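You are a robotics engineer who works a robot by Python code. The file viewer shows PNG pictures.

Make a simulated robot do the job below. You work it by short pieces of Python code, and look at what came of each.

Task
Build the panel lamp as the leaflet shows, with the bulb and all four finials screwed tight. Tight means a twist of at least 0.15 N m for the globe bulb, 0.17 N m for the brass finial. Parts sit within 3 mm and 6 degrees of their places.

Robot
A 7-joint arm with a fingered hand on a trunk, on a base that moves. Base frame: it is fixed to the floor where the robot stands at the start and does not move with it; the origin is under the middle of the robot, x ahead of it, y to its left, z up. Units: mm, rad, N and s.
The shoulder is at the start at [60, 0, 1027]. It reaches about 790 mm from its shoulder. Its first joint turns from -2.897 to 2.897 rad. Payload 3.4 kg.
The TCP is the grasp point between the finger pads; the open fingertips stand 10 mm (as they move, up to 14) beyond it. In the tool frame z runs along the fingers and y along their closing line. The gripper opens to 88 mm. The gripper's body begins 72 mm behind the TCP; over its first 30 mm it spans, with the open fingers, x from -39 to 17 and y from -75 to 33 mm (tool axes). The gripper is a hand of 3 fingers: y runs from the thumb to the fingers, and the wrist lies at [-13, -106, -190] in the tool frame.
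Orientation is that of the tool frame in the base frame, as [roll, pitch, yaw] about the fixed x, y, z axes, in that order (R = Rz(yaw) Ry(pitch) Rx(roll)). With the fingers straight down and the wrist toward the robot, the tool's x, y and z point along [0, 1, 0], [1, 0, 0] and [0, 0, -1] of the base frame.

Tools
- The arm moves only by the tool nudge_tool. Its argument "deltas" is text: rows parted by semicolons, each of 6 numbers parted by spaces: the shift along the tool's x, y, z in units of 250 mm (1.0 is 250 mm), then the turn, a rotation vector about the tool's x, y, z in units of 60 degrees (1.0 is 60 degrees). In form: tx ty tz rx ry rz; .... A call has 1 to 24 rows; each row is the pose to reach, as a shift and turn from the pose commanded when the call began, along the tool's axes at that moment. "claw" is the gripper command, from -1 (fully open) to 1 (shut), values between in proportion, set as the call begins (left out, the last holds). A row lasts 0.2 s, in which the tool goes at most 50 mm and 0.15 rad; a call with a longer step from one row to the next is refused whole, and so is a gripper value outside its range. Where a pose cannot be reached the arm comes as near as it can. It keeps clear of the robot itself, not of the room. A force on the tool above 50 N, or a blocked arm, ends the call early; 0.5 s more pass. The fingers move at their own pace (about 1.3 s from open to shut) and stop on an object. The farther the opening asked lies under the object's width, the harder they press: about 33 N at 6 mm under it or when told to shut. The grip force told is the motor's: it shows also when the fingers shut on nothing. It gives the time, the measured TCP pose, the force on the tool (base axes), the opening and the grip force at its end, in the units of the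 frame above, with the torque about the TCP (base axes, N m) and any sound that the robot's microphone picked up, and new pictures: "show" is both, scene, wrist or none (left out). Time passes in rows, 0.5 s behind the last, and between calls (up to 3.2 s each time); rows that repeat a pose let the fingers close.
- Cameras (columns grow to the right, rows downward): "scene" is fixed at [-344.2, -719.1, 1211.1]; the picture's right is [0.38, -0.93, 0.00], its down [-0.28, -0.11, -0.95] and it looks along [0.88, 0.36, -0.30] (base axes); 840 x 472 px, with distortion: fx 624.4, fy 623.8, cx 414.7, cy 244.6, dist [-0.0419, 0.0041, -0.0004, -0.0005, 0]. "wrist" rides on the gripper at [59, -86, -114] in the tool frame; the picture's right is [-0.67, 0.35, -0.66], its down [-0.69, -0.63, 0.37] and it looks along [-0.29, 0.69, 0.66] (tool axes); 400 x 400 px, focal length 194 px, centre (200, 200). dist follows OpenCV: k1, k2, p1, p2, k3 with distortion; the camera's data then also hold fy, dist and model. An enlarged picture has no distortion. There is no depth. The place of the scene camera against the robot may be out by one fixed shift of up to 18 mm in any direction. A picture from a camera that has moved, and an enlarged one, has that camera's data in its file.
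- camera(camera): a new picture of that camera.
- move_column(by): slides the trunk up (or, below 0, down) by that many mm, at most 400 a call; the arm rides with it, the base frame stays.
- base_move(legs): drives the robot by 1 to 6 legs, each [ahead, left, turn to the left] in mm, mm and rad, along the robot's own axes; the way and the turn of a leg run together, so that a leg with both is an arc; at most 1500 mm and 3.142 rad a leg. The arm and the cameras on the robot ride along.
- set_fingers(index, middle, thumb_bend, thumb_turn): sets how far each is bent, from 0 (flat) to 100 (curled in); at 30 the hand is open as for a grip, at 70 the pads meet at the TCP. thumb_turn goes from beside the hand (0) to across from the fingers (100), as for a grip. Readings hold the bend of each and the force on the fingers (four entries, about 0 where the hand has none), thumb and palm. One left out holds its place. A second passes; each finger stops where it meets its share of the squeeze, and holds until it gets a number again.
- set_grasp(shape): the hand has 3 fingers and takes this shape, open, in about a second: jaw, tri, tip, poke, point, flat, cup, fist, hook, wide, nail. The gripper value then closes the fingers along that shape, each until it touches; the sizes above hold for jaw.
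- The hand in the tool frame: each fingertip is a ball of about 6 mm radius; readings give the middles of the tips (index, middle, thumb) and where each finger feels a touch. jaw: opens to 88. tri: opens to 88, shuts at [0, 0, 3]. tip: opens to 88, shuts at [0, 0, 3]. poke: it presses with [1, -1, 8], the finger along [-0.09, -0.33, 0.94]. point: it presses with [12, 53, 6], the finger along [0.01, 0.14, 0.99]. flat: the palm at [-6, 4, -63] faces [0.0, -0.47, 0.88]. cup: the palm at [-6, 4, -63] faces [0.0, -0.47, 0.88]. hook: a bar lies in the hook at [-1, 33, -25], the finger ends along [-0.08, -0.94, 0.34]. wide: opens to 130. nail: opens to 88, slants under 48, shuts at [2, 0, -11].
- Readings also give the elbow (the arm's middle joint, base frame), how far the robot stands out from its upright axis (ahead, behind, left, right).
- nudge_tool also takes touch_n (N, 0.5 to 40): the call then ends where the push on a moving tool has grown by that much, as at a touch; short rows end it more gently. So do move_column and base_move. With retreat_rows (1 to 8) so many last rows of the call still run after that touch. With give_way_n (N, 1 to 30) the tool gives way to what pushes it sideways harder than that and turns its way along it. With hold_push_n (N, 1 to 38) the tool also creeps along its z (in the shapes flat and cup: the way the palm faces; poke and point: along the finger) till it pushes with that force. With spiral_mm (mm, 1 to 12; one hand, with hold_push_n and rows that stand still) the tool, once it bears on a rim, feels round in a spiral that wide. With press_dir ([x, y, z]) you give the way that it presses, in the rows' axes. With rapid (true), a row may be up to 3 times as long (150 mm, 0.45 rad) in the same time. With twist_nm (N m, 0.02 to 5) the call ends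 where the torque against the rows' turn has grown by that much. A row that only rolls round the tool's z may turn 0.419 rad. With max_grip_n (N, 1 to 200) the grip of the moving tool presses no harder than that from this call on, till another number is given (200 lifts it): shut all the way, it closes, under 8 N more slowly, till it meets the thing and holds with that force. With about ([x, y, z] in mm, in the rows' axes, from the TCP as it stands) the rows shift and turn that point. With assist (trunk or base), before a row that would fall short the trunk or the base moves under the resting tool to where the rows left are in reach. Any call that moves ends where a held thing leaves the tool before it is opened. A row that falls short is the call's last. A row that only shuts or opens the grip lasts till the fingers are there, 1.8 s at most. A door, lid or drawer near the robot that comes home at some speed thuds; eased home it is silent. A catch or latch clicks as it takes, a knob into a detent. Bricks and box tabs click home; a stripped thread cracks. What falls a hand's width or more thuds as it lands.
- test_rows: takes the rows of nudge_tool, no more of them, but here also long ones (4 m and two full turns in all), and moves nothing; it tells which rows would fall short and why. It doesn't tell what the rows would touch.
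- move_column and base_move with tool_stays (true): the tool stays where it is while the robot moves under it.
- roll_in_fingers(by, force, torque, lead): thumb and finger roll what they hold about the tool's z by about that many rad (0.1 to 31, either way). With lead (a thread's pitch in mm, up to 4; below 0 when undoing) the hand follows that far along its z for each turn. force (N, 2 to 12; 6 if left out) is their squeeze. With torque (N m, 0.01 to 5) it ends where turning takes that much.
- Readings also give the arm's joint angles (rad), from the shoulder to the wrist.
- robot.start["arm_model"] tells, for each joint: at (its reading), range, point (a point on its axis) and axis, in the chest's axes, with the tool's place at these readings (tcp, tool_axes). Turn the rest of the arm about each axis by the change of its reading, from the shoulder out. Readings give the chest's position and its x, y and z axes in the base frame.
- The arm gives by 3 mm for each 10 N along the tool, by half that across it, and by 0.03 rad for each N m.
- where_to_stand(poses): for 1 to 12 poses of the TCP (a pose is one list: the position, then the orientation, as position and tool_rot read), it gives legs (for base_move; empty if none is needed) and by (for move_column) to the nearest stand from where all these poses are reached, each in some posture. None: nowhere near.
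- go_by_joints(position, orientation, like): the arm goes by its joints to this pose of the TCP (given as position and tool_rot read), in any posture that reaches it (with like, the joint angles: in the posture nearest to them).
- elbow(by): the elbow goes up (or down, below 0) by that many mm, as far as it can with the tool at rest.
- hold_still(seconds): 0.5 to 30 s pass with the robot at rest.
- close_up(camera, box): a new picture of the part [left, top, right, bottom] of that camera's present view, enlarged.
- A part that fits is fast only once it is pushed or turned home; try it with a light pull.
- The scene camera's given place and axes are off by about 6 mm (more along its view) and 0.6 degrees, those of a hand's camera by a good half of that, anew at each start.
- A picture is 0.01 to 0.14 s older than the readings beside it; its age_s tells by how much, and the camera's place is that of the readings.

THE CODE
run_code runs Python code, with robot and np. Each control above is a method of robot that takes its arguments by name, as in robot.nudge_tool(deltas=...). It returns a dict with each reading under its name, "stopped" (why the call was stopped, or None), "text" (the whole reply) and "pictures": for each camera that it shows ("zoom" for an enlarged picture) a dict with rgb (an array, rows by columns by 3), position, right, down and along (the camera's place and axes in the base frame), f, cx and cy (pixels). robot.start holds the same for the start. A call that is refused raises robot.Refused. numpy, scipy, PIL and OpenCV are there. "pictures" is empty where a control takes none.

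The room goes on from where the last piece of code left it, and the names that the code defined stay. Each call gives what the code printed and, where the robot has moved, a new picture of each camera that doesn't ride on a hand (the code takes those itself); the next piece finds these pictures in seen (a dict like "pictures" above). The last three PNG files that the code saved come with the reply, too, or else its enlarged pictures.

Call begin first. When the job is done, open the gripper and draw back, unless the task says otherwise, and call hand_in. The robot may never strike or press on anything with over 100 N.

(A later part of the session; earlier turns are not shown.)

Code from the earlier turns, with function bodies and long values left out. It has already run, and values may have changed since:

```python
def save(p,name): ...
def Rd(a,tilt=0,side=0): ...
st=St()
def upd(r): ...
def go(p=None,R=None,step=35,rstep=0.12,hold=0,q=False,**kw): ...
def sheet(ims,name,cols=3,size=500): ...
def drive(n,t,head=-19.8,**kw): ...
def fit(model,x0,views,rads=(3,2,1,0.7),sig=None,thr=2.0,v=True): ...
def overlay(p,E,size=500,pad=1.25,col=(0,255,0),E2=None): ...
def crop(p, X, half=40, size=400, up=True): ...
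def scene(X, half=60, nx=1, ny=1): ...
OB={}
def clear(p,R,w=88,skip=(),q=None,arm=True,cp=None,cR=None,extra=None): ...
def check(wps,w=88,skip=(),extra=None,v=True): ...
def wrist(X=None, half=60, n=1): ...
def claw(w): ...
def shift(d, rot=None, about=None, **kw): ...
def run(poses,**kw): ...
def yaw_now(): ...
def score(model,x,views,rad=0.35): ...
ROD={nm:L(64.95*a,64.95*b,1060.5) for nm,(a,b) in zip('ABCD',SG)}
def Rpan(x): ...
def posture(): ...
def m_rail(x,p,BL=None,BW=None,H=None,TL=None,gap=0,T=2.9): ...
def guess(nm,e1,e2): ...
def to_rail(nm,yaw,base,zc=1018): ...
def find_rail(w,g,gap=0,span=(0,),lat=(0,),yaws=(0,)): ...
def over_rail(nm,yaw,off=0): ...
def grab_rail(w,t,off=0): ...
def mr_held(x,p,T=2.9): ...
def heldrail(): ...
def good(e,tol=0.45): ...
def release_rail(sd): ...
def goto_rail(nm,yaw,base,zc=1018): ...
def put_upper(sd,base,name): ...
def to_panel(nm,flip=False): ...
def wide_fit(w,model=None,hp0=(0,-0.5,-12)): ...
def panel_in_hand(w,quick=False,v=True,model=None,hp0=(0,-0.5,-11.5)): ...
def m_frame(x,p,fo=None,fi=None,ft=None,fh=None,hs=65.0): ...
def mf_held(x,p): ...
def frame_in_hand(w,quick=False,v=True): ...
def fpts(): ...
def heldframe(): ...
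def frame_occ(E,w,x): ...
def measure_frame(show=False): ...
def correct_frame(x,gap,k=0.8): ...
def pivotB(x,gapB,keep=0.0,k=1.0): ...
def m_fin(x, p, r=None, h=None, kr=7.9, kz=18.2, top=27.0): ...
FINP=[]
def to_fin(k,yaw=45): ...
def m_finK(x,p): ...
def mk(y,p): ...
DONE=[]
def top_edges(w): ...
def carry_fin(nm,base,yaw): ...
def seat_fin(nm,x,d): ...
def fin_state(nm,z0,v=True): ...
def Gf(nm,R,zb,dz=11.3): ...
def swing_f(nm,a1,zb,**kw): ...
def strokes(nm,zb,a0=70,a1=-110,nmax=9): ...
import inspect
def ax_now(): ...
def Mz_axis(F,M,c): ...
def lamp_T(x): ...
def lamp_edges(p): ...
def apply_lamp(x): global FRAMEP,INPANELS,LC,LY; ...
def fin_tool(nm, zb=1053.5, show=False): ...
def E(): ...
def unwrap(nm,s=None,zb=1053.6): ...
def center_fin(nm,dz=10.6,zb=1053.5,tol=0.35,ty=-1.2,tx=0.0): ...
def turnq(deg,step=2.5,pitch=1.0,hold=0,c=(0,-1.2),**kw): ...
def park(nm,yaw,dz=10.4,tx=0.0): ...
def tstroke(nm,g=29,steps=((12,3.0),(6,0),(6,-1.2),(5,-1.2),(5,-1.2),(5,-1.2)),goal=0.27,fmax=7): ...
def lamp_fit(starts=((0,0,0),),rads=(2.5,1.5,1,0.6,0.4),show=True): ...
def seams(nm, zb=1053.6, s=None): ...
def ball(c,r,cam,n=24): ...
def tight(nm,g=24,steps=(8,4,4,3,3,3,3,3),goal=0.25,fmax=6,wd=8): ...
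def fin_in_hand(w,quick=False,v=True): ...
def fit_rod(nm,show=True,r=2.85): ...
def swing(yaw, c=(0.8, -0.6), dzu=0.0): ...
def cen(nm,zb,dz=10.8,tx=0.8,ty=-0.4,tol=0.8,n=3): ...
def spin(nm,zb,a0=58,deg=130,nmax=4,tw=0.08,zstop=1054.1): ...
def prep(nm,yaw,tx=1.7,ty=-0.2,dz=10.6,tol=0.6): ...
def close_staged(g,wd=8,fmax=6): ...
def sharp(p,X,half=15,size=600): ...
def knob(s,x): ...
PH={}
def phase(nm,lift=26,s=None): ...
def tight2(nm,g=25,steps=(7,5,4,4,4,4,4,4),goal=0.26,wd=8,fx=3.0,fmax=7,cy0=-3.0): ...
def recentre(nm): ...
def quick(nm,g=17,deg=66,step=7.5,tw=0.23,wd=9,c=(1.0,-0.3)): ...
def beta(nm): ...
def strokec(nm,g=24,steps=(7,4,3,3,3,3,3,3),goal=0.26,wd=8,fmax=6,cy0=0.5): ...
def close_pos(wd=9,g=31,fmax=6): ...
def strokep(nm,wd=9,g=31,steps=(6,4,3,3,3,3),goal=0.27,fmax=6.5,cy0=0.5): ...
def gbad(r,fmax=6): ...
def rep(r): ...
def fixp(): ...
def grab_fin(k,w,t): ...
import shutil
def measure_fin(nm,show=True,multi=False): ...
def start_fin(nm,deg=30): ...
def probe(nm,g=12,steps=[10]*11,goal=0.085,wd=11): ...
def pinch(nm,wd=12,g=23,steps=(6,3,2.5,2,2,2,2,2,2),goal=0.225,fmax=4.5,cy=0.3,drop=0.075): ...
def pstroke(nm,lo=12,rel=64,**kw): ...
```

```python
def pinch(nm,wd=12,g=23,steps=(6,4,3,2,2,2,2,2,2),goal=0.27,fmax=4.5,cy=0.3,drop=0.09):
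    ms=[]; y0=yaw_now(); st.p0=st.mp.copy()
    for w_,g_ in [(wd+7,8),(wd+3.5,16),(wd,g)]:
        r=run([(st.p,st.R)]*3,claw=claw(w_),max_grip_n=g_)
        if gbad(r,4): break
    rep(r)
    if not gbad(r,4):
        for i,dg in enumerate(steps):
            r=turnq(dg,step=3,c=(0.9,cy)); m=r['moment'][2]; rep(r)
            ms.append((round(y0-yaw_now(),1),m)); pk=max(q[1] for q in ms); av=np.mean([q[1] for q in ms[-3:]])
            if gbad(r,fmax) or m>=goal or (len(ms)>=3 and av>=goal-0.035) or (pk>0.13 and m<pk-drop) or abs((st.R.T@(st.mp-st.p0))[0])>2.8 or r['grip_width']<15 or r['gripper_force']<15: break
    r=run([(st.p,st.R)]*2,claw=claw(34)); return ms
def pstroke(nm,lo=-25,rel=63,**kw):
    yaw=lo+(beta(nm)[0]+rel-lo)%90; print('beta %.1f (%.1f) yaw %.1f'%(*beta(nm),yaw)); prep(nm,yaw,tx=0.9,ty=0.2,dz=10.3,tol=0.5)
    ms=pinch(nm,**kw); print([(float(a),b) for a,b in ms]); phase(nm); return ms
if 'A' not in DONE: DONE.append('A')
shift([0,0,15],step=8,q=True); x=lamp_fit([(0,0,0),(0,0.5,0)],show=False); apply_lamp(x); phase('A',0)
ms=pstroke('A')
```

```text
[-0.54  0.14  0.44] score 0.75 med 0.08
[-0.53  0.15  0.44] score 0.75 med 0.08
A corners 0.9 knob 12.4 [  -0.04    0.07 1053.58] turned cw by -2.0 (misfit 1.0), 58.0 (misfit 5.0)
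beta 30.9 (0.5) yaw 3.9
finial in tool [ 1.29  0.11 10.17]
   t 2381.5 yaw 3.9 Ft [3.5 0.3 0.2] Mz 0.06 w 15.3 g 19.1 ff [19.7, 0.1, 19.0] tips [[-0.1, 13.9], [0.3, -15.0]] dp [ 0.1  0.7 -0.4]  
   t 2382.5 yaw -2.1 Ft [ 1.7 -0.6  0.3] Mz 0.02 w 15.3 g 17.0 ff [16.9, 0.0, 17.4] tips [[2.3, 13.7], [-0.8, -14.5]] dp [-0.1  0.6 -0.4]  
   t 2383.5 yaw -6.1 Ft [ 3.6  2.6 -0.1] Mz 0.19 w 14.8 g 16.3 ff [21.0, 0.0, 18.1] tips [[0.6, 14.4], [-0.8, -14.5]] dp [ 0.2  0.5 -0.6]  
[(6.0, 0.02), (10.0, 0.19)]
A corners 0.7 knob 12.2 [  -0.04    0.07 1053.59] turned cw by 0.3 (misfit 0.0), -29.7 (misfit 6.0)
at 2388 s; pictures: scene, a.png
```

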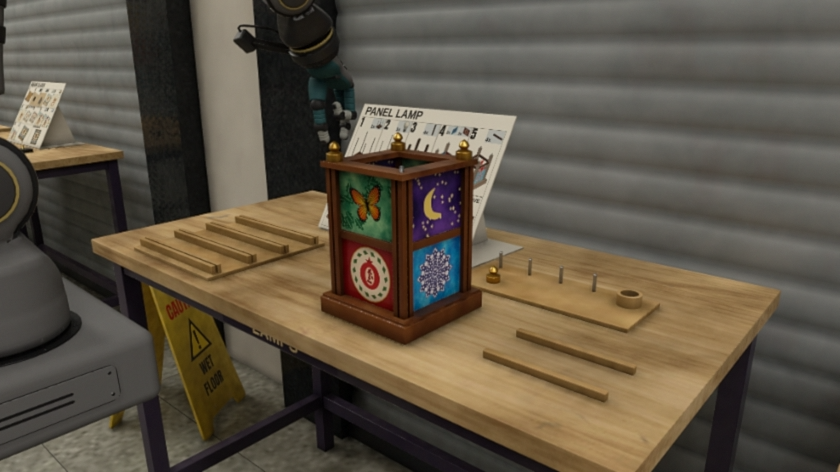

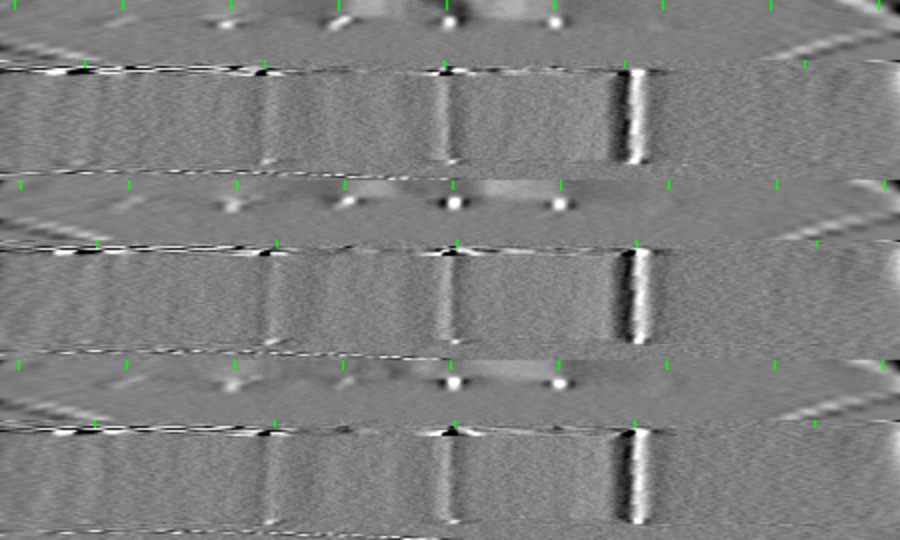

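```python
def pstroke(nm,lo=-25,rel=63,dz=8.2,**kw):
    yaw=lo+(beta(nm)[0]+rel-lo)%90; print('beta %.1f (%.1f) yaw %.1f'%(*beta(nm),yaw)); prep(nm,yaw,tx=0.9,ty=0.2,dz=dz,tol=0.5)
    ms=pinch(nm,**kw); print([(float(a),b) for a,b in ms]); phase(nm); return ms
def cen(nm,zb,dz=10.8,tx=0.8,ty=-0.4,tol=0.8,n=3):
    for i in range(n+1):
        t,sc,w,x=fin_tool(nm,zb,v=False); assert sc>0.4,sc
        e=t-[tx,ty,dz]
        if (np.linalg.norm(e[:2])<tol and abs(e[2])<(0.9 if dz>9 else 0.6)) or i==n: break
        if e[2]>4: e[2]-=1.5
        shift(st.R@e*0.75,step=1.5,hold=2,q=True)
    st.off=np.r_[x[:2]-ROD[nm][:2],0.6]; return t
PH['A']=(29.5,11.8)
ms=pstroke('A')
```

```text
beta 29.5 (0.3) yaw 2.5
finial in tool [1.25 0.3  7.79]
   t 2397.4 yaw 2.5 Ft [-0.6  4.  -6. ] Mz -0.11 w 15.8 g 2.8 ff [4.6, 0.0, 2.3] tips [[0.5, 11.6], [-0.3, -12.8]] dp [-1.7  1.7  0.4]  
[]
A corners 28.4 knob 9.9 [  -0.02    0.04 1053.57] turned cw by 1.1 (misfit 0.8), -28.9 (misfit 5.2)
at 2401 s; pictures: scene, a.png
```

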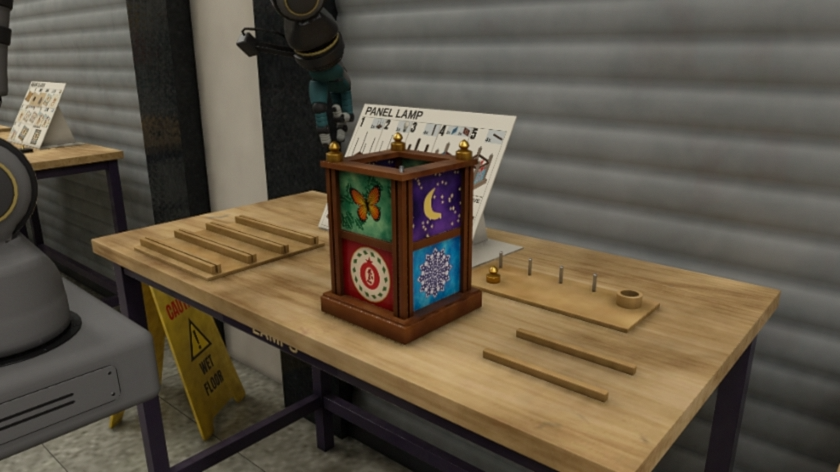

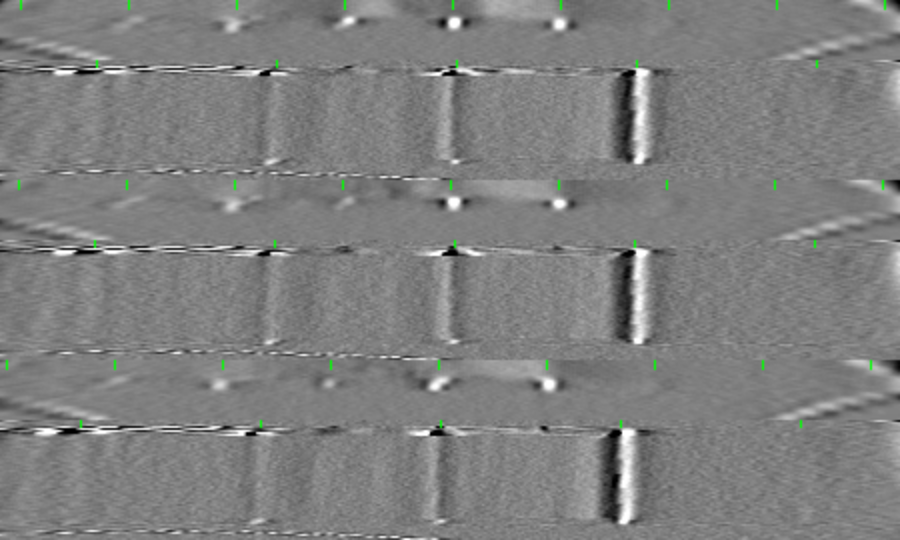

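```python
PH['A']=(29.0,11.0)
prep('A',-88,tx=0.9,ty=0.2,dz=9.2,tol=0.6); st.p0=st.mp.copy(); ims=[]
def snap():
    s=scene(ROD['A']+[0,0,2],(36,20)); ims.append(crop(s,ROD['A']+[0,0,2],26,450))
snap()
for w_,g_ in [(22,5),(19,8),(15.5,16),(12,23)]:
    r=run([(st.p,st.R)]*3,claw=claw(w_),max_grip_n=g_); rep(r); print('        ',r['fingertips'][0],r['fingertips'][2],r['touch']); snap()
    if gbad(r,4): break
r=run([(st.p,st.R)]*2,claw=claw(34)); snap()
sheet(ims,'a.png',3,450)
```

```text
finial in tool [1.19 0.17 9.33]
   t 2409.1 yaw -88.0 Ft [-0.2  0.9  0. ] Mz -0.01 w 22.8 g 0.1 ff [0.5, 0.0, 0.0] tips [[0.4, 18.3], [0.0, -17.8]] dp [1.4 0.4 1. ]  
         [0.4, 18.3, 3.7] [0.0, -17.8, 2.9] [[0.1, 12.1, 1.8], None, None]
   t 2410.3 yaw -88.0 Ft [0.3 0.2 0.9] Mz 0.04 w 20.8 g 7.9 ff [7.4, 0.1, 7.2] tips [[0.3, 16.3], [-0.4, -13.5]] dp [1.5 0.6 1.5]  
         [0.3, 16.3, 3.3] [-0.4, -13.5, 2.4] [[-0.3, 12.6, 2.3], None, [-0.9, -9.7, 0.9]]
   t 2411.8 yaw -88.0 Ft [1.3 1.3 0.8] Mz 0.05 w 18.7 g 16.7 ff [14.4, 0.0, 13.5] tips [[0.6, 15.8], [-0.4, -13.5]] dp [1.4 0.5 1.4]  
         [0.6, 15.8, 3.2] [-0.4, -13.5, 2.4] [[0.1, 13.5, 2.5], None, [0.6, -10.2, 1.2]]
   t 2412.9 yaw -88.0 Ft [ 2.   0.3 -0.3] Mz 0.0 w 17.3 g 22.4 ff [21.2, 0.0, 21.3] tips [[0.6, 15.8], [-0.6, -13.1]] dp [1.3 0.5 1.5]  
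         [0.6, 15.8, 3.2] [-0.6, -13.1, 2.4] [[0.2, 13.8, 3.4], None, [-0.1, -9.8, 1.0]]
at 2415 s; pictures: scene, a.png
```

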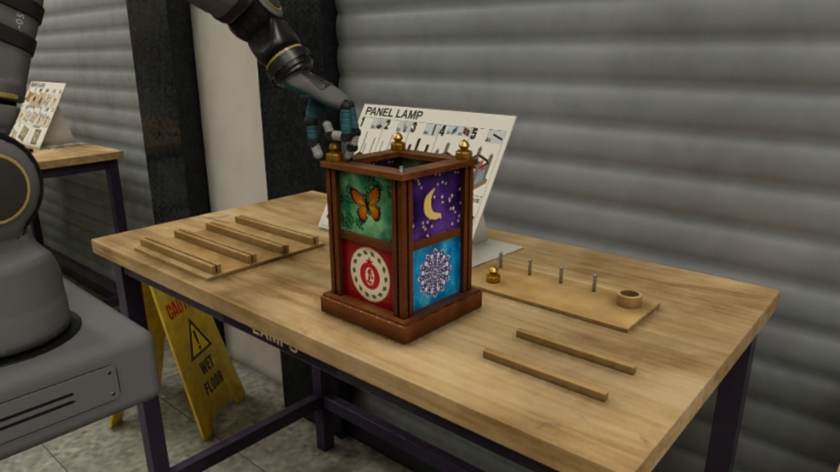

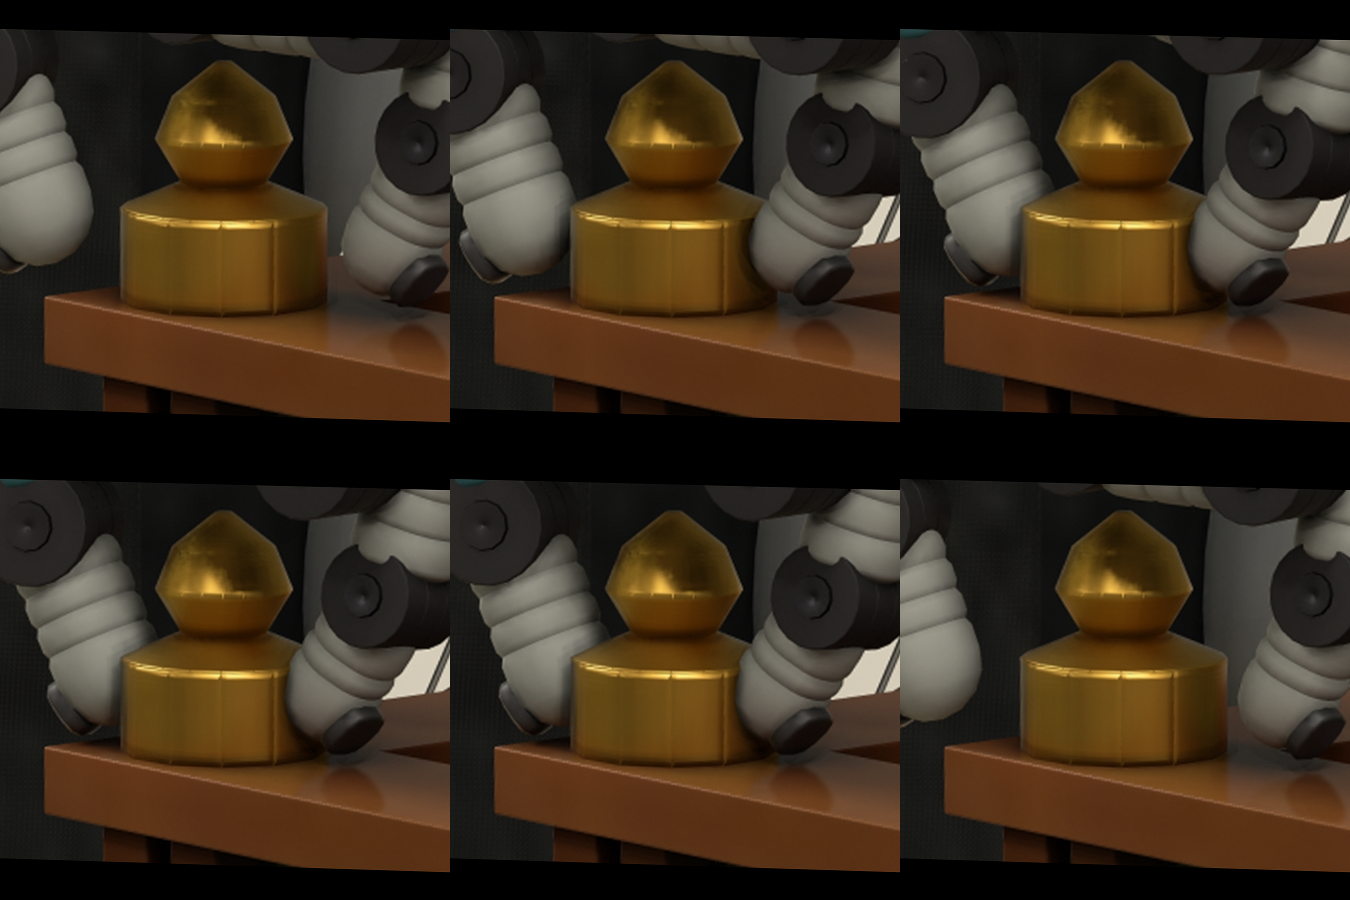

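```python
shift([0,0,14],step=5,q=True)
ms=pstroke('A',dz=9.3,wd=12.5,g=20.5)
```

```text
beta 29.0 (0.0) yaw 2.0
finial in tool [0.53 0.02 9.69]
   t 2428.9 yaw 2.0 Ft [ 0.5 -0.5 -0.3] Mz 0.04 w 17.9 g 20.5 ff [19.4, 0.0, 19.7] tips [[0.4, 14.2], [-0.3, -14.8]] dp [-0.2  1.6  1.2]  
   t 2429.7 yaw -4.0 Ft [ 2.4  0.9 -0.2] Mz 0.04 w 17.1 g 20.3 ff [20.5, 0.0, 19.6] tips [[0.4, 14.2], [-2.4, -14.6]] dp [0.5 1.6 1.2]  
   t 2430.4 yaw -8.0 Ft [ 2.6  1.3 -0.4] Mz 0.12 w 16.9 g 20.2 ff [21.7, 0.0, 20.4] tips [[0.4, 14.2], [-2.3, -13.2]] dp [0.9 1.2 1.5]  
   t 2431.1 yaw -11.0 Ft [ 2.2  1.1 -0.7] Mz 0.16 w 16.8 g 20.1 ff [22.4, 0.0, 21.1] tips [[0.4, 14.2], [-3.8, -15.1]] dp [1.1 1.2 1.4]  
   t 2431.7 yaw -13.0 Ft [ 3.2  0.3 -0.6] Mz 0.22 w 16.8 g 19.7 ff [22.7, 0.0, 21.8] tips [[0.4, 14.2], [-3.8, -15.1]] dp [0.7 1.5 1.5]  
   t 2432.2 yaw -15.0 Ft [2.2 0.4 0.8] Mz 0.22 w 16.4 g 20.5 ff [22.6, 0.1, 21.8] tips [[0.4, 14.2], [-3.8, -15.1]] dp [-0.2  1.1  1.3]  
   t 2432.7 yaw -17.0 Ft [ 2.3  0.2 -0.4] Mz 0.2 w 16.2 g 20.5 ff [22.3, 0.0, 21.4] tips [[0.4, 14.2], [-3.8, -15.1]] dp [-0.2  1.1  1.2]  
   t 2433.4 yaw -19.0 Ft [2.6 1.3 0.4] Mz 0.26 w 16.3 g 20.8 ff [21.7, 0.0, 21.0] tips [[0.4, 14.2], [-1.6, -14.7]] dp [-0.6  1.1  1.1]  
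   t 2433.9 yaw -21.0 Ft [1.5 1.8 0.3] Mz 0.26 w 16.3 g 20.5 ff [21.8, 0.0, 21.0] tips [[0.4, 14.2], [-1.6, -14.7]] dp [-0.6  1.1  1.1]  
[(6.0, 0.04), (10.0, 0.12), (13.0, 0.16), (15.0, 0.22), (17.0, 0.22), (19.0, 0.2), (21.0, 0.26), (23.0, 0.26)]
A corners 19.2 knob 0.2 [  -0.03    0.05 1053.6 ] turned cw by 9.8 (misfit 1.0), -20.2 (misfit 5.0)
at 2437 s; pictures: scene, a.png
```

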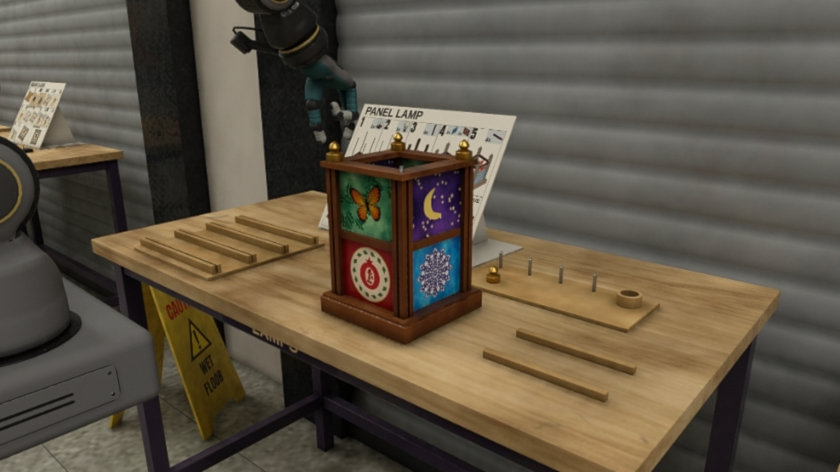

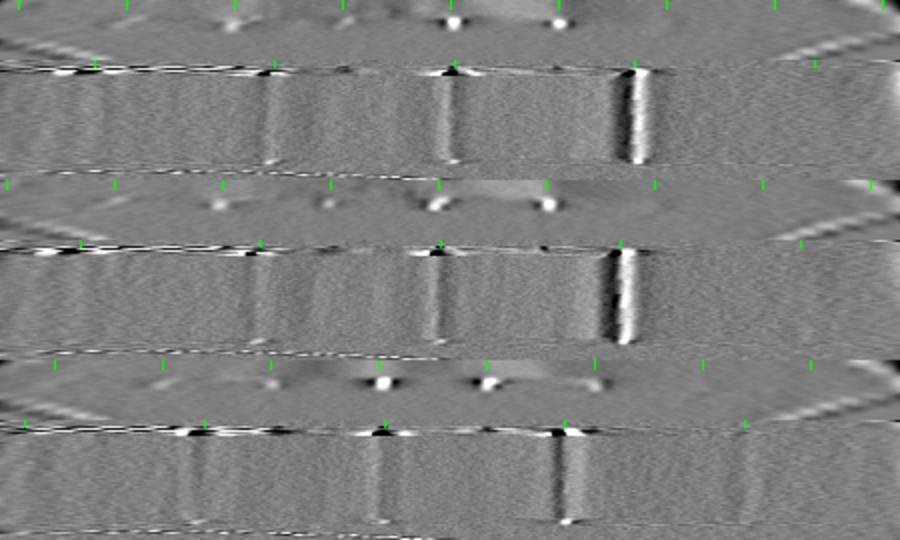

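```python
OB['finonA']=np.array([[*ROD['A'][:2],1059,12.5],[*ROD['A'][:2],1072,9]])
go(np.r_[st.p[:2],1125],step=10,q=True); fixp()
r=upd(robot.set_grasp(shape='tri')); run([(st.p,st.R)]*3,claw=claw(40),max_grip_n=12)
go(np.r_[st.p[:2],1135],Rd(10),q=True,step=25,claw=claw(40))
drive(150,-400)
for yaw in (45,55,65):
    Rg=Rd(yaw); G=FINP[0]+[0,0,11]-Rg@[0,-1.0,0]; print(yaw)
    print(check([(np.r_[G[:2],1110],Rg),(G+[0,0,45],Rg),(G+[0,0,0],Rg)],40,('fin0',)))
```

```text
bookkeeping [ 0.7 -0.6  1.6]
t 2446.7 p [466.2, -612.0, 1135.9] yaw 10.2 z [0.001, -0.004, -1.0] F [-0.7, 0.2, 0.4] M [-0.01, 0.03, 0.03] w 39.2 g 0.0 stop None
base [ 146.44 -398.77] -20.145616454653023 1089.2 [2.0, -426.7, -0.35]
45
[ 620. -456. 1110.] {'hand': (82.2, 'finonC'), 'arm': (186.8, 'finonC')} ikerr 0.2 [-0.14  0.69  0.04  0.89  0.53  1.21 -1.07]
[ 620. -456.  885.] {'hand': (-2.3, 'frame'), 'arm': (41.5, 'frame')} ikerr 0.3 [-0.07  0.92  0.14  1.26  0.67  0.71 -1.46]
[ 620. -456.  840.] {'hand': (2.4, 'PC'), 'arm': (30.1, 'frame')} ikerr 0.2 [-0.06  1.02  0.17  1.23  0.69  0.65 -1.52]
False
55
[ 620. -456. 1110.] {'hand': (85.4, 'finonC'), 'arm': (166.2, 'frame')} ikerr 0.2 [-0.13  0.81  0.06  0.69  0.55  1.38 -1.18]
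[ 620. -456.  885.] {'hand': (15.7, 'frame'), 'arm': (50.6, 'finonC')} ikerr 0.3 [-0.08  0.99  0.13  1.13  0.65  0.87 -1.57]
[ 620. -456.  840.] {'hand': (8.4, 'table'), 'arm': (38.0, 'frame')} ikerr 0.2 [-0.07  1.09  0.14  1.1   0.67  0.81 -1.62]
True
65
[ 620. -455. 1110.] {'hand': (83.3, 'finonC'), 'arm': (114.2, 'frame')} ikerr 1.9 [-0.13  1.07  0.07  0.24  0.56  1.64 -1.23]
[ 620. -455.  885.] {'hand': (33.8, 'frame'), 'arm': (55.0, 'finonC')} ikerr 0.3 [-0.09  1.08  0.12  0.96  0.62  1.04 -1.66]
[ 620. -455.  840.] {'hand': (8.4, 'table'), 'arm': (42.0, 'frame')} ikerr 0.3 [-0.08  1.18  0.13  0.93  0.63  0.99 -1.71]
True
at 2447 s; pictures: scene
```

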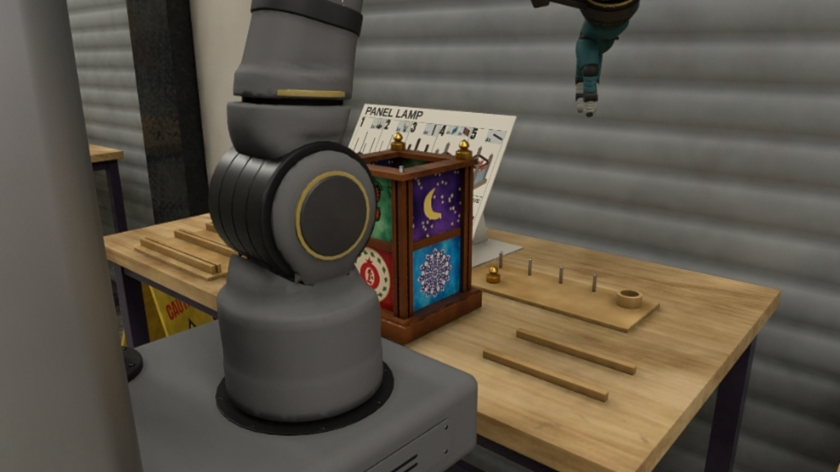

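```python
drive(150,-450)
for yaw in (58,66):
    Rg=Rd(yaw); G=FINP[0]+[0,0,11]-Rg@[0,-1.0,0]; print(yaw)
    print(check([(np.r_[G[:2]+[0,-30],1100],Rg),(G+[0,-15,120],Rg),(G+[0,0,45],Rg),(G+[0,0,0],Rg)],40,('fin0',)))
```

```text
t 2447.7 p [453.2, -660.1, 1135.7] yaw 10.2 z [0.001, -0.004, -1.0] F [0.0, 0.3, 0.6] M [0.0, -0.01, 0.01] w 39.6 g 0.0 stop None
base [ 150.23 -450.34] -20.145609705947884 1089.4 [-8.9, -478.6, -0.35]
58
[ 620. -486. 1100.] {'hand': (98.8, 'finonC'), 'arm': (163.6, 'frame')} ikerr 0.3 [-0.17  0.96  0.07  0.47  0.54  1.45 -1.15]
[ 620. -471.  960.] {'hand': (41.2, 'frame'), 'arm': (98.0, 'finonC')} ikerr 0.3 [-0.16  0.93  0.11  0.98  0.59  1.03 -1.4 ]
[ 620. -456.  885.] {'hand': (26.9, 'PC'), 'arm': (56.3, 'frame')} ikerr 0.2 [-0.17  1.04  0.14  1.03  0.62  0.88 -1.49]
[ 620. -456.  840.] {'hand': (8.4, 'table'), 'arm': (44.8, 'frame')} ikerr 0.2 [-0.17  1.14  0.15  1.    0.63  0.82 -1.55]
True
66
[ 620. -485. 1100.] {'hand': (96.0, 'finonC'), 'arm': (158.8, 'frame')} ikerr 9.9 [-0.15  0.99  0.14  0.42  0.5   1.52 -1.26]
[ 620. -470.  960.] {'hand': (54.6, 'frame'), 'arm': (101.7, 'finonC')} ikerr 3.8 [-0.13  1.02  0.18  0.83  0.51  1.16 -1.46]
[ 620. -455.  885.] {'hand': (41.6, 'PC'), 'arm': (61.7, 'frame')} ikerr 0.2 [-0.15  1.12  0.19  0.88  0.53  1.01 -1.54]
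[ 620. -455.  840.] {'hand': (8.4, 'table'), 'arm': (49.7, 'frame')} ikerr 0.3 [-0.15  1.23  0.2   0.85  0.54  0.96 -1.59]
False
at 2448 s; pictures: scene
```

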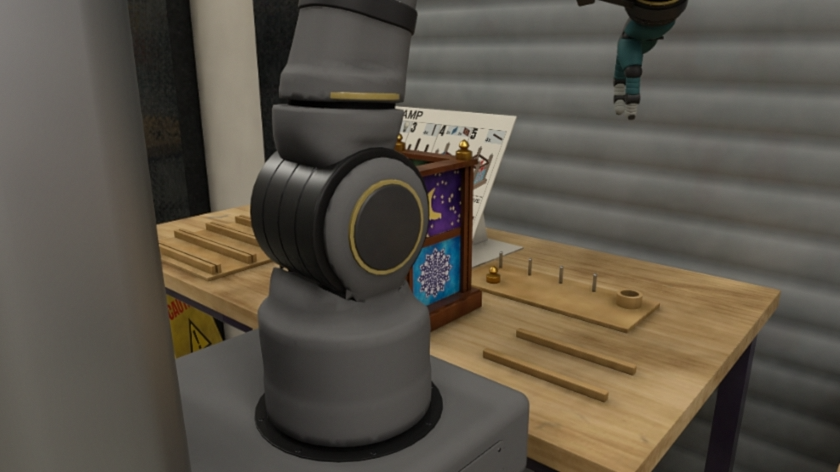

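```python
Rg=Rd(62); G=FINP[0]+[0,0,11]-Rg@[0,-1.0,0]
wps=[(np.array([560,-580,1020.]),Rd(42)),(np.array([610,-505,925.]),Rd(60)),(G+[0,0,50],Rg)]
ok=check(wps+[(G,Rg)],40,('fin0',))
if ok:
    for i,(p_,R_) in enumerate(wps):
        r=go(p_,R_,step=25 if i==0 else 12,**({} if i==0 else dict(touch_n=5))); print(r['joint angles'],clear(st.mp,st.mR,40,('fin0',),np.array(r['joint angles']))[0])
        if r['stopped']: break
    m=lambda y,p:m_fin(np.r_[y,0,0],p)
    w=wrist(FINP[0]+[0,0,8],35); y=fit(m,FINP[0],[w],(2.5,1.5,1,0.6),[1.5,1.5,.5],v=False); sc=score(m,y,[w]); print('score %.2f'%sc,y-FINP[0])
    save({'rgb':overlay(w,m(y,w),350,2.2)},'a.png')
```

```text
[ 560. -580. 1020.] {'hand': (101.6, 'frame'), 'arm': (202.4, 'finonC')} ikerr 0.3 [ 0.01  0.58  0.01  1.36  0.68  0.99 -1.41]
[ 610. -505.  925.] {'hand': (64.0, 'pin1'), 'arm': (110.1, 'finonC')} ikerr 0.3 [-0.1   0.98  0.09  1.01  0.64  1.03 -1.55]
[ 620. -455.  890.] {'hand': (34.3, 'PC'), 'arm': (60.1, 'finonC')} ikerr 0.2 [-0.19  1.07  0.11  0.96  0.63  0.96 -1.53]
[ 620. -455.  840.] {'hand': (8.4, 'table'), 'arm': (46.0, 'frame')} ikerr 0.2 [-0.18  1.18  0.12  0.93  0.65  0.9  -1.59]
t 2449.9 p [559.8, -582.2, 1019.3] yaw 42.0 z [0.003, 0.005, -1.0] F [-0.1, 0.4, 0.6] M [-0.01, 0.03, 0.02] w 39.6 g 0.2 stop None
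[0.024, 0.585, 0.023, 1.353, 0.682, 0.991, -1.414] {'hand': (103.3, 'frame'), 'arm': (204.5, 'finonC')}
t 2455.5 p [609.5, -506.4, 924.6] yaw 59.9 z [-0.002, -0.001, -1.0] F [0.0, 0.3, 0.0] M [0.01, -0.01, -0.03] w 39.6 g 0.2 stop None
[-0.089, 0.977, 0.11, 1.004, 0.613, 1.033, -1.543] {'hand': (63.6, 'pin1'), 'arm': (111.4, 'finonC')}
t 2458.5 p [618.0, -455.7, 889.5] yaw 61.9 z [0.002, -0.002, -1.0] F [-1.4, 0.0, 0.1] M [-0.03, -0.01, 0.03] w 39.6 g 0.1 stop None
[-0.173, 1.063, 0.134, 0.972, 0.604, 0.949, -1.529] {'hand': (33.7, 'PC'), 'arm': (60.5, 'frame')}
score 0.83 [-0.08 -0.   -0.01]
at 2458 s; pictures: scene, a.png
```

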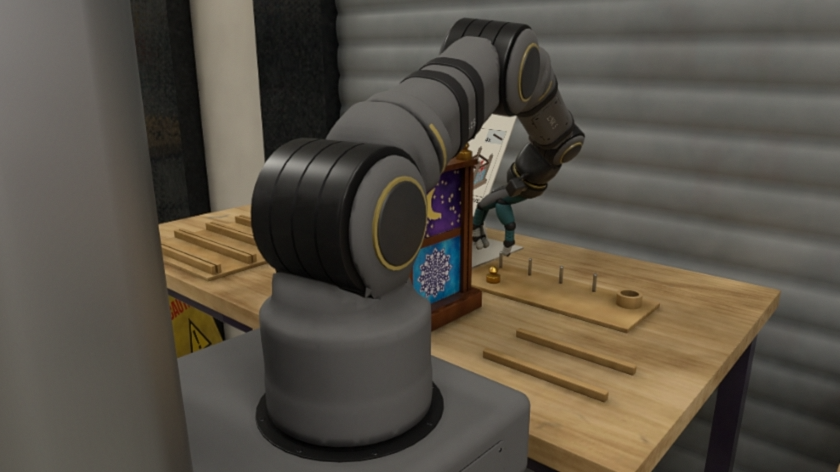

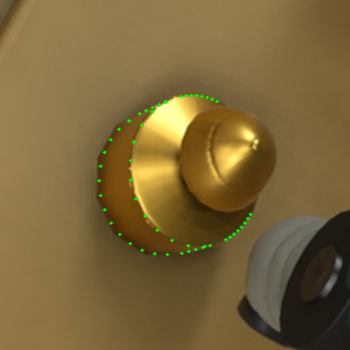

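```python
r=go(G+[0,0,5],Rg,step=5,touch_n=3); assert not r['stopped']
w=wrist(FINP[0]+[0,0,8],35); y=fit(m,FINP[0],[w],(2.5,1.5,1,0.6),[1.5,1.5,.5],v=False); t=w['eR'].T@(y-w['ep']); print('seen in tool',t,'score %.2f'%score(m,y,[w]))
grab_fin(0,w,t)
```

```text
t 2460.8 p [618.8, -456.3, 845.0] yaw 61.9 z [0.003, -0.002, -1.0] F [0.6, -0.1, 0.2] M [-0.01, 0.0, 0.03] w 39.6 g 0.1 stop None
seen in tool [ 0.47 -0.12 15.87] score 0.80
seen in tool [ 0.88 -1.5   9.79] score 0.79 [0.06, 0.04, -0.2]
seen in tool [0.35 0.34 9.28] score 0.77 [-0.15, 0.4, -0.4]
t 2466.2 p [617.5, -457.8, 839.0] yaw 62.0 z [0.001, -0.004, -1.0] F [-0.1, -0.6, -0.1] M [-0.01, 0.02, 0.01] w 18.1 g 12.1 stop None
   ff [4.5, 5.7, 0.0, 0.0, 10.1, 0.0] tips [[7.7, 13.5, 3.2], [-8.4, 14.9, 3.0], [0.5, -14.8, 1.4]] bend [63.0, 62.0, 62.0, 100.0]
[0.04, 0.03, 0.13] [[5.0, 11.6, 1.9], [-6.4, 12.3, 2.9], [0.1, -9.5, 2.2]]
t 2469.5 p [618.7, -457.1, 896.5] yaw 62.0 z [0.001, -0.004, -1.0] F [-0.6, -0.5, -1.7] M [0.01, 0.0, 0.0] w 18.0 g 12.1 stop None
[-0.36, -0.04, -0.47]
score 0.59 bottom in tool [-0.35  0.27  8.53] axis [-0.08  0.92]
at 2470 s; pictures: scene, a.png
```

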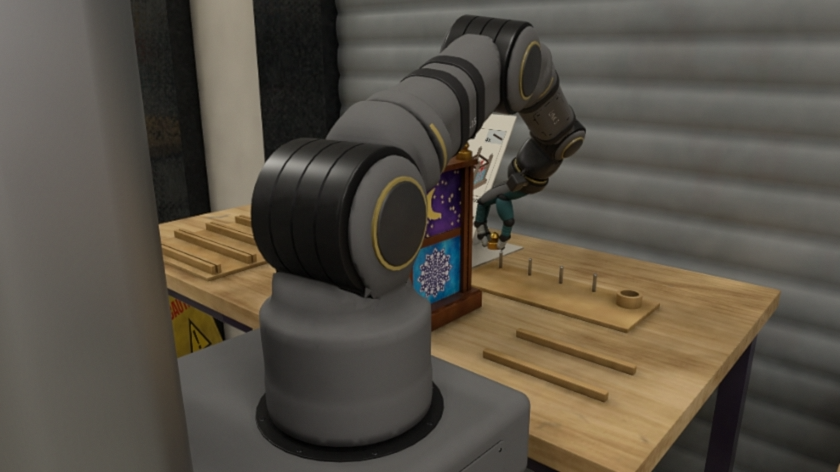

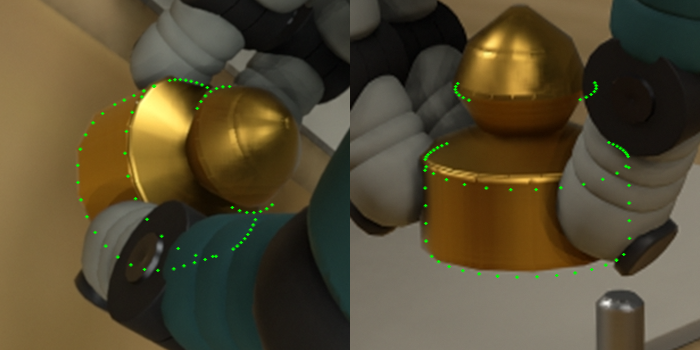

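```python
OB.pop('fin0',None)
back=[(np.array([610,-505,925.]),Rd(60)),(np.array([560,-580,1020.]),Rd(42)),(np.array([480,-640,1130.]),Rd(15))]
assert check(back,18)
for i,(p_,R_) in enumerate(back): go(p_,R_,step=12 if i==0 else 22,q=True)
carry_fin('B',(-5,-220),-30)
y=fit_rod('B'); shutil.copy('a.png','b.png')
if np.linalg.norm(y-ROD['B'][:2])<1.6: ROD['B'][:2]=y
x,d=measure_fin('B',multi=True)
```

```text
[ 610. -505.  925.] {'hand': (45.7, 'PC'), 'arm': (75.5, 'finonC')} ikerr 0.2 [-0.08  0.98  0.14  1.    0.59  1.02 -1.54]
[ 560. -580. 1020.] {'hand': (76.2, 'pin1'), 'arm': (120.6, 'finonC')} ikerr 0.3 [ 0.05  0.58  0.07  1.36  0.65  0.98 -1.39]
[ 480. -640. 1130.] {'hand': (105.2, 'frame'), 'arm': (207.5, 'table')} ikerr 0.3 [ 0.08  0.14 -0.08  1.61  0.55  0.96 -0.99]
t 2477.4 p [412.8, -374.2, 1120.2] yaw 15.0 z [0.002, 0.0, -1.0] F [-0.5, -0.6, -1.2] M [0.02, 0.03, -0.01] w 17.5 g 12.4 stop None
base [  -4.5  -223.97] -20.00414903266151 1089.4 [-77.7, -208.7, -0.348]
[ 384. -394. 1111.] {'hand': (56.3, 'in_right_up'), 'arm': (206.7, 'table')} ikerr 0.0 [-0.04 -0.05 -0.06  1.9  -0.16  0.64  0.25]
[ 384. -394. 1067.] {'hand': (12.6, 'in_right_up'), 'arm': (187.0, 'finonA')} ikerr 0.0 [-0.03 -0.01 -0.06  2.   -0.19  0.5   0.29]
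t 2480.7 p [384.3, -394.3, 1080.5] yaw -29.6 z [0.012, -0.011, -1.0] F [0.0, -1.3, -0.2] M [0.02, -0.02, -0.01] w 16.9 g 11.8 stop None
B rod off [-0.17 -0.01] score 0.81
sc 0.52 0.70 med 0.14 off [-0.67 -2.29 10.82] lean [-0.52  0.23] in tool [-1.71  0.62  9.12]
at 2481 s; pictures: scene, b.png, a.png
```

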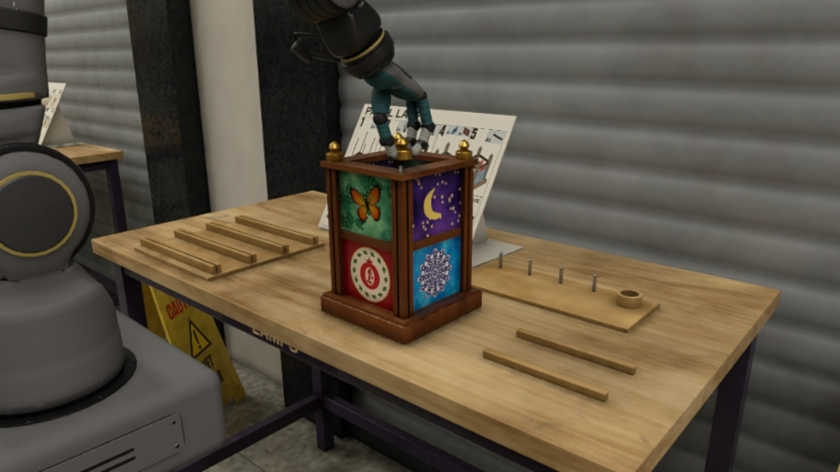

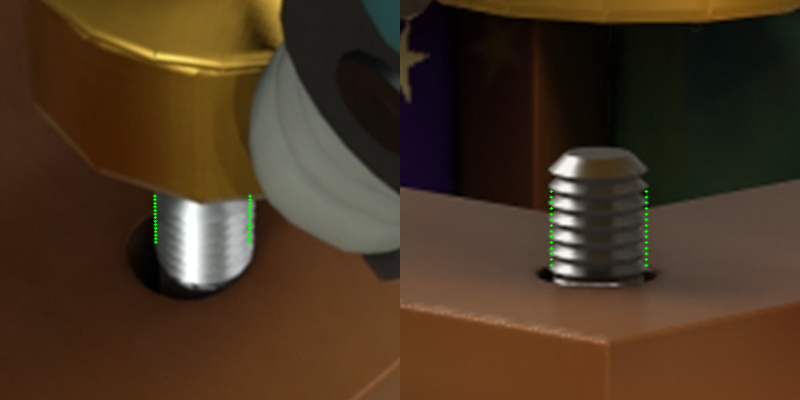

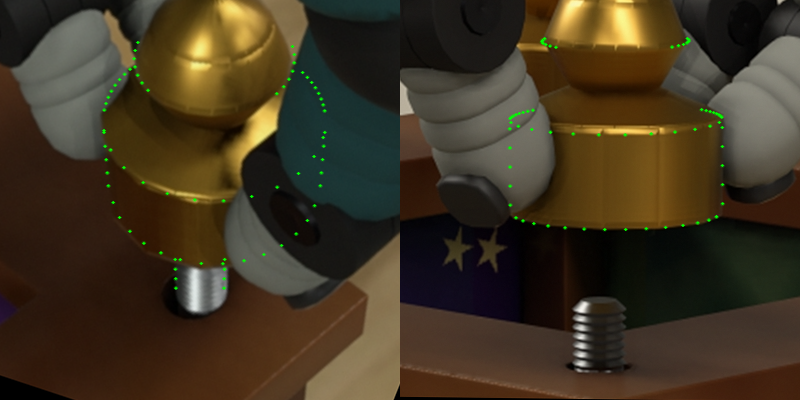

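```python
x,d=seat_fin('B',x,d)
```

```text
sc 0.46 0.68 med 0.13 off [-1.03  0.38  4.31] lean [ 0.14 -0.04] in tool [-1.67  0.71  9.32]
sc 0.44 0.69 med 0.14 off [0.34 0.63 1.72] lean [ 0.03 -0.26] in tool [-1.71  0.84  9.25]
sc 0.44 0.69 med 0.13 off [-0.45  0.03  1.15] lean [-0.16 -0.09] in tool [-1.76  0.83  9.33]
t 2485.1 p [385.1, -391.1, 1067.3] yaw -30.2 z [0.017, -0.0, -1.0] F [1.0, -1.0, -1.9] M [-0.01, -0.06, 0.01] w 18.0 g 12.1 stop stopped in row 10: the force on the tool changed by as much as was asked; the commanded pose now lies on the row's line, as far along as the tool got
[0.97, -1.45, -1.39] [-0.04, -0.02, 0.0] None
sc 0.42 0.68 med 0.14 off [ 0.43  0.01 -2.78] lean [-0.18 -1.49] in tool [-1.58  1.49  9.07]
at 2486 s; pictures: scene, a.png
```

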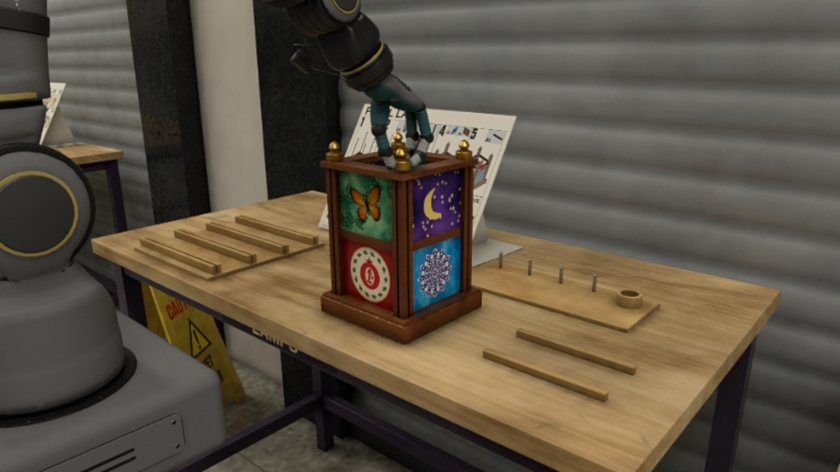

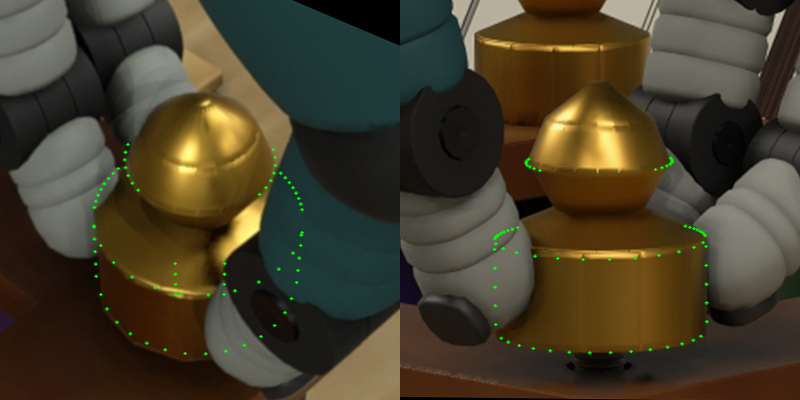

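```python
zb=start_fin('B')
st.off=np.zeros(3)
exec(inspect.getsource(spin).replace('t=cen(nm,zb)','t=cen(nm,zb,9.8)').replace('x,s=fin_state(nm,zb-0.35,v=False); zb=x[2]','x,s=fin_state(nm,zb-0.35,v=False); zb=x[2] if abs(x[2]-zb+0.34)<0.3 else zb-0.34'))
if 1056.5<zb<1058.2:
    res,zb=spin('B',zb,nmax=4); print(res)
```

```text
t 2487.6 p [386.6, -392.4, 1067.7] yaw -60.0 z [0.01, -0.017, -1.0] F [0.2, 1.0, -1.9] M [-0.01, -0.03, 0.04] w 18.1 g 12.2 stop None
    [-0.67, 0.62, -2.22] None
t 2489.3 p [386.5, -393.0, 1066.1] yaw -90.1 z [0.006, -0.02, -1.0] F [2.0, -1.8, -1.4] M [-0.03, 0.04, -0.02] w 18.0 g 11.7 stop None
    [0.13, -2.13, -1.64] None
t 2490.9 p [385.9, -393.1, 1068.0] yaw -90.0 z [0.006, -0.018, -1.0] F [0.3, -0.5, -0.4] M [0.0, 0.0, 0.02] w 34.3 g 0.1 stop None
   ff [0.0, 0.1, 0.0, 0.0, 0.1, 0.1] tips [[6.7, 23.3, 2.5], [-7.6, 22.8, 3.7], [-0.2, -23.4, 1.4]] bend [55.0, 55.0, 54.0, 100.0]
finial B bottom z 1057.52 off [-0.    0.01] score 0.71
lean [ 0.41 -0.58]
t [ 1.5 -1.   9.4] [([-1.4, 2.4, -0.6], 0.01), ([1.0, 2.2, 0.0], 0.02), ([3.6, 0.4, 0.2], 0.01)] yaw -72 z 1057.16 [0.01 0.01] 
t [ 0.3 -0.  10.4] [([2.1, 0.8, -0.3], 0.07), ([3.2, 0.2, 0.0], 0.02), ([3.3, 1.1, 0.5], 0.02)] yaw -72 z 1056.81 [ 0.02 -0.  ] 
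t [ 1.2 -0.5  8.9] [([-1.6, 0.0, 0.6], 0.03), ([1.1, 0.3, 1.6], 0.02), ([1.9, 1.2, 0.1], -0.01)] yaw -72 z 1056.46 [ 0.   -0.01] 
t [ 1.  -0.7 10.3] [([-0.4, 1.6, -0.5], 0.03), ([0.4, 1.8, 0.4], 0.01), ([1.4, 0.9, -0.6], 0.03)] yaw -72 z 1056.10 [ 0.02 -0.01] 
more
at 2557 s; pictures: scene, a.png
```

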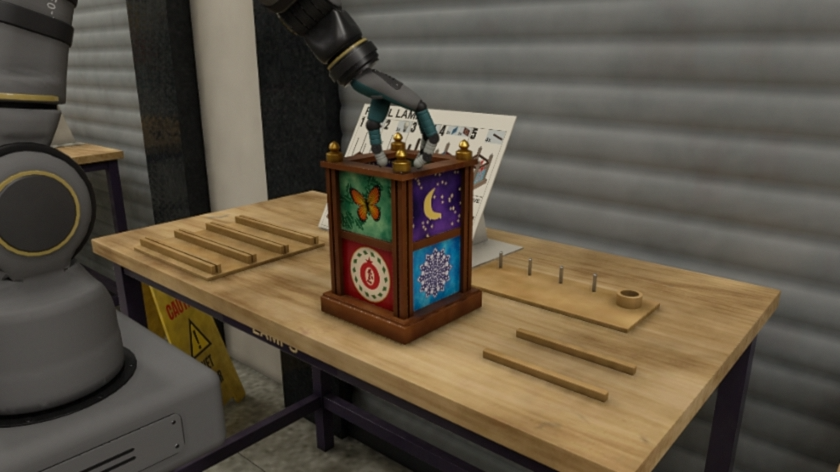

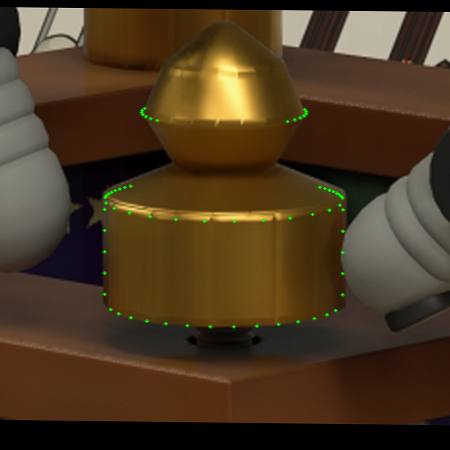

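```python
res,zb=spin('B',zb,nmax=6,zstop=1053.0); print(res)
if res=='more':
    UW=[]; phase('B')
    yaw=PH['B'][0]+30; prep('B',yaw,tx=1.0,ty=-0.3,dz=9.8,tol=0.7)
    for m_ in probe('B',steps=[10]*11): print(m_)
    phase('B')
```

```text
t [ 1.2 -1.1  9.2] [([-1.0, 2.5, 1.6], 0.0), ([-1.7, 0.4, 0.6], 0.02), ([-1.5, 1.1, 0.7], 0.02)] yaw -72 z 1055.76 [0.   0.02] 
t [ 1.4 -0.9  9.1] [([-1.9, 0.1, -0.6], 0.05), ([-0.7, -0.8, 0.6], 0.04), ([-2.0, -0.9, -0.4], 0.1)] yaw -72 z 1055.40 [-0.01  0.01] 
t [ 1.  -0.2 10.5] [([1.1, -0.4, 0.3], 0.02), ([3.0, -1.5, 0.3], 0.03), ([3.4, -2.0, -0.6], 0.05)] yaw -72 z 1055.07 [-0.01  0.01] 
t [ 1.2  0.7 10.9] [([1.3, 0.9, -0.3], 0.02), ([2.9, 1.1, -0.2], 0.03), ([2.2, -2.2, 0.2], 0.05)] yaw -72 z 1054.73 [ 0.01 -0.03] 
t [ 0.7 -0.2 10.5] [([-1.3, -3.1, 0.7], 0.02), ([-2.3, -2.5, -0.2], 0.02), ([0.2, -1.1, -0.2], 0.0)] yaw -72 z 1054.39 [-0.   -0.01] 
t [0.9 0.1 9.8] [([-0.3, -0.7, 0.4], 0.02), ([0.7, -2.5, -0.1], 0.03), ([0.1, -1.2, 0.2], 0.0)] yaw -72 z 1054.05 [-0.01  0.02] 
more
B corners 14.6 knob 15.6 [  -0.      0.03 1053.98] 
finial in tool [ 1.44 -0.1   9.11]
(10, 0.05, [2.3, -2.6, 0.0])
(20, -0.02, [0.8, -1.7, 0.3])
(30, 0.04, [1.2, -3.5, 0.8])
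(40, 0.03, [1.1, -4.8, 0.2])
(50, 0.04, [0.9, -2.4, -1.1])
(60, 0.0, [0.6, -1.2, 0.9])
(70, 0.01, [2.3, -2.2, -1.0])
(80, 0.05, [1.5, -3.2, -0.4])
(90, 0.02, [1.3, -4.0, 0.0])
(100, 0.02, [0.8, -1.7, -0.9])
(110, 0.03, [2.2, -3.6, 0.6])
B corners 27.8 knob 16.3 [   0.01   -0.02 1053.75] turned cw by 16.8 (misfit 0.5), -13.2 (misfit 5.5)
at 2679 s; pictures: scene, a.png
```

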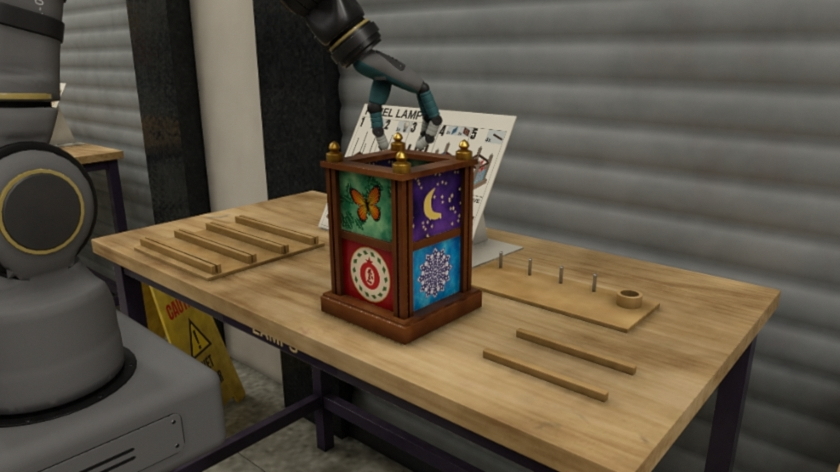

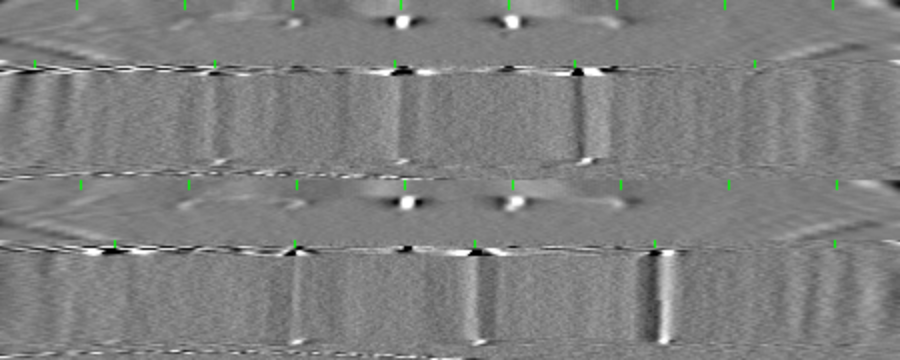

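```python
yaw=PH['B'][0]+15; prep('B',yaw,tx=1.0,ty=0.0,dz=9.8,tol=0.7)
for m_ in probe('B',steps=[8]*14): print(m_)
phase('B')
```

```text
finial in tool [ 0.55  0.42 10.29]
(8, 0.05, [0.3, -1.4, -0.4])
(16, 0.01, [2.6, -2.6, -0.3])
(24, 0.04, [2.1, -0.9, 0.1])
(32, 0.07, [3.0, -0.7, 0.1])
(40, 0.06, [2.9, -1.2, 0.1])
(48, 0.09, [3.4, -0.5, -0.4])
B corners 21.5 knob 15.0 [   0.05   -0.11 1053.68] turned cw by 36.3 (misfit 1.0), 6.3 (misfit 5.0)
at 2697 s; pictures: scene, a.png
```

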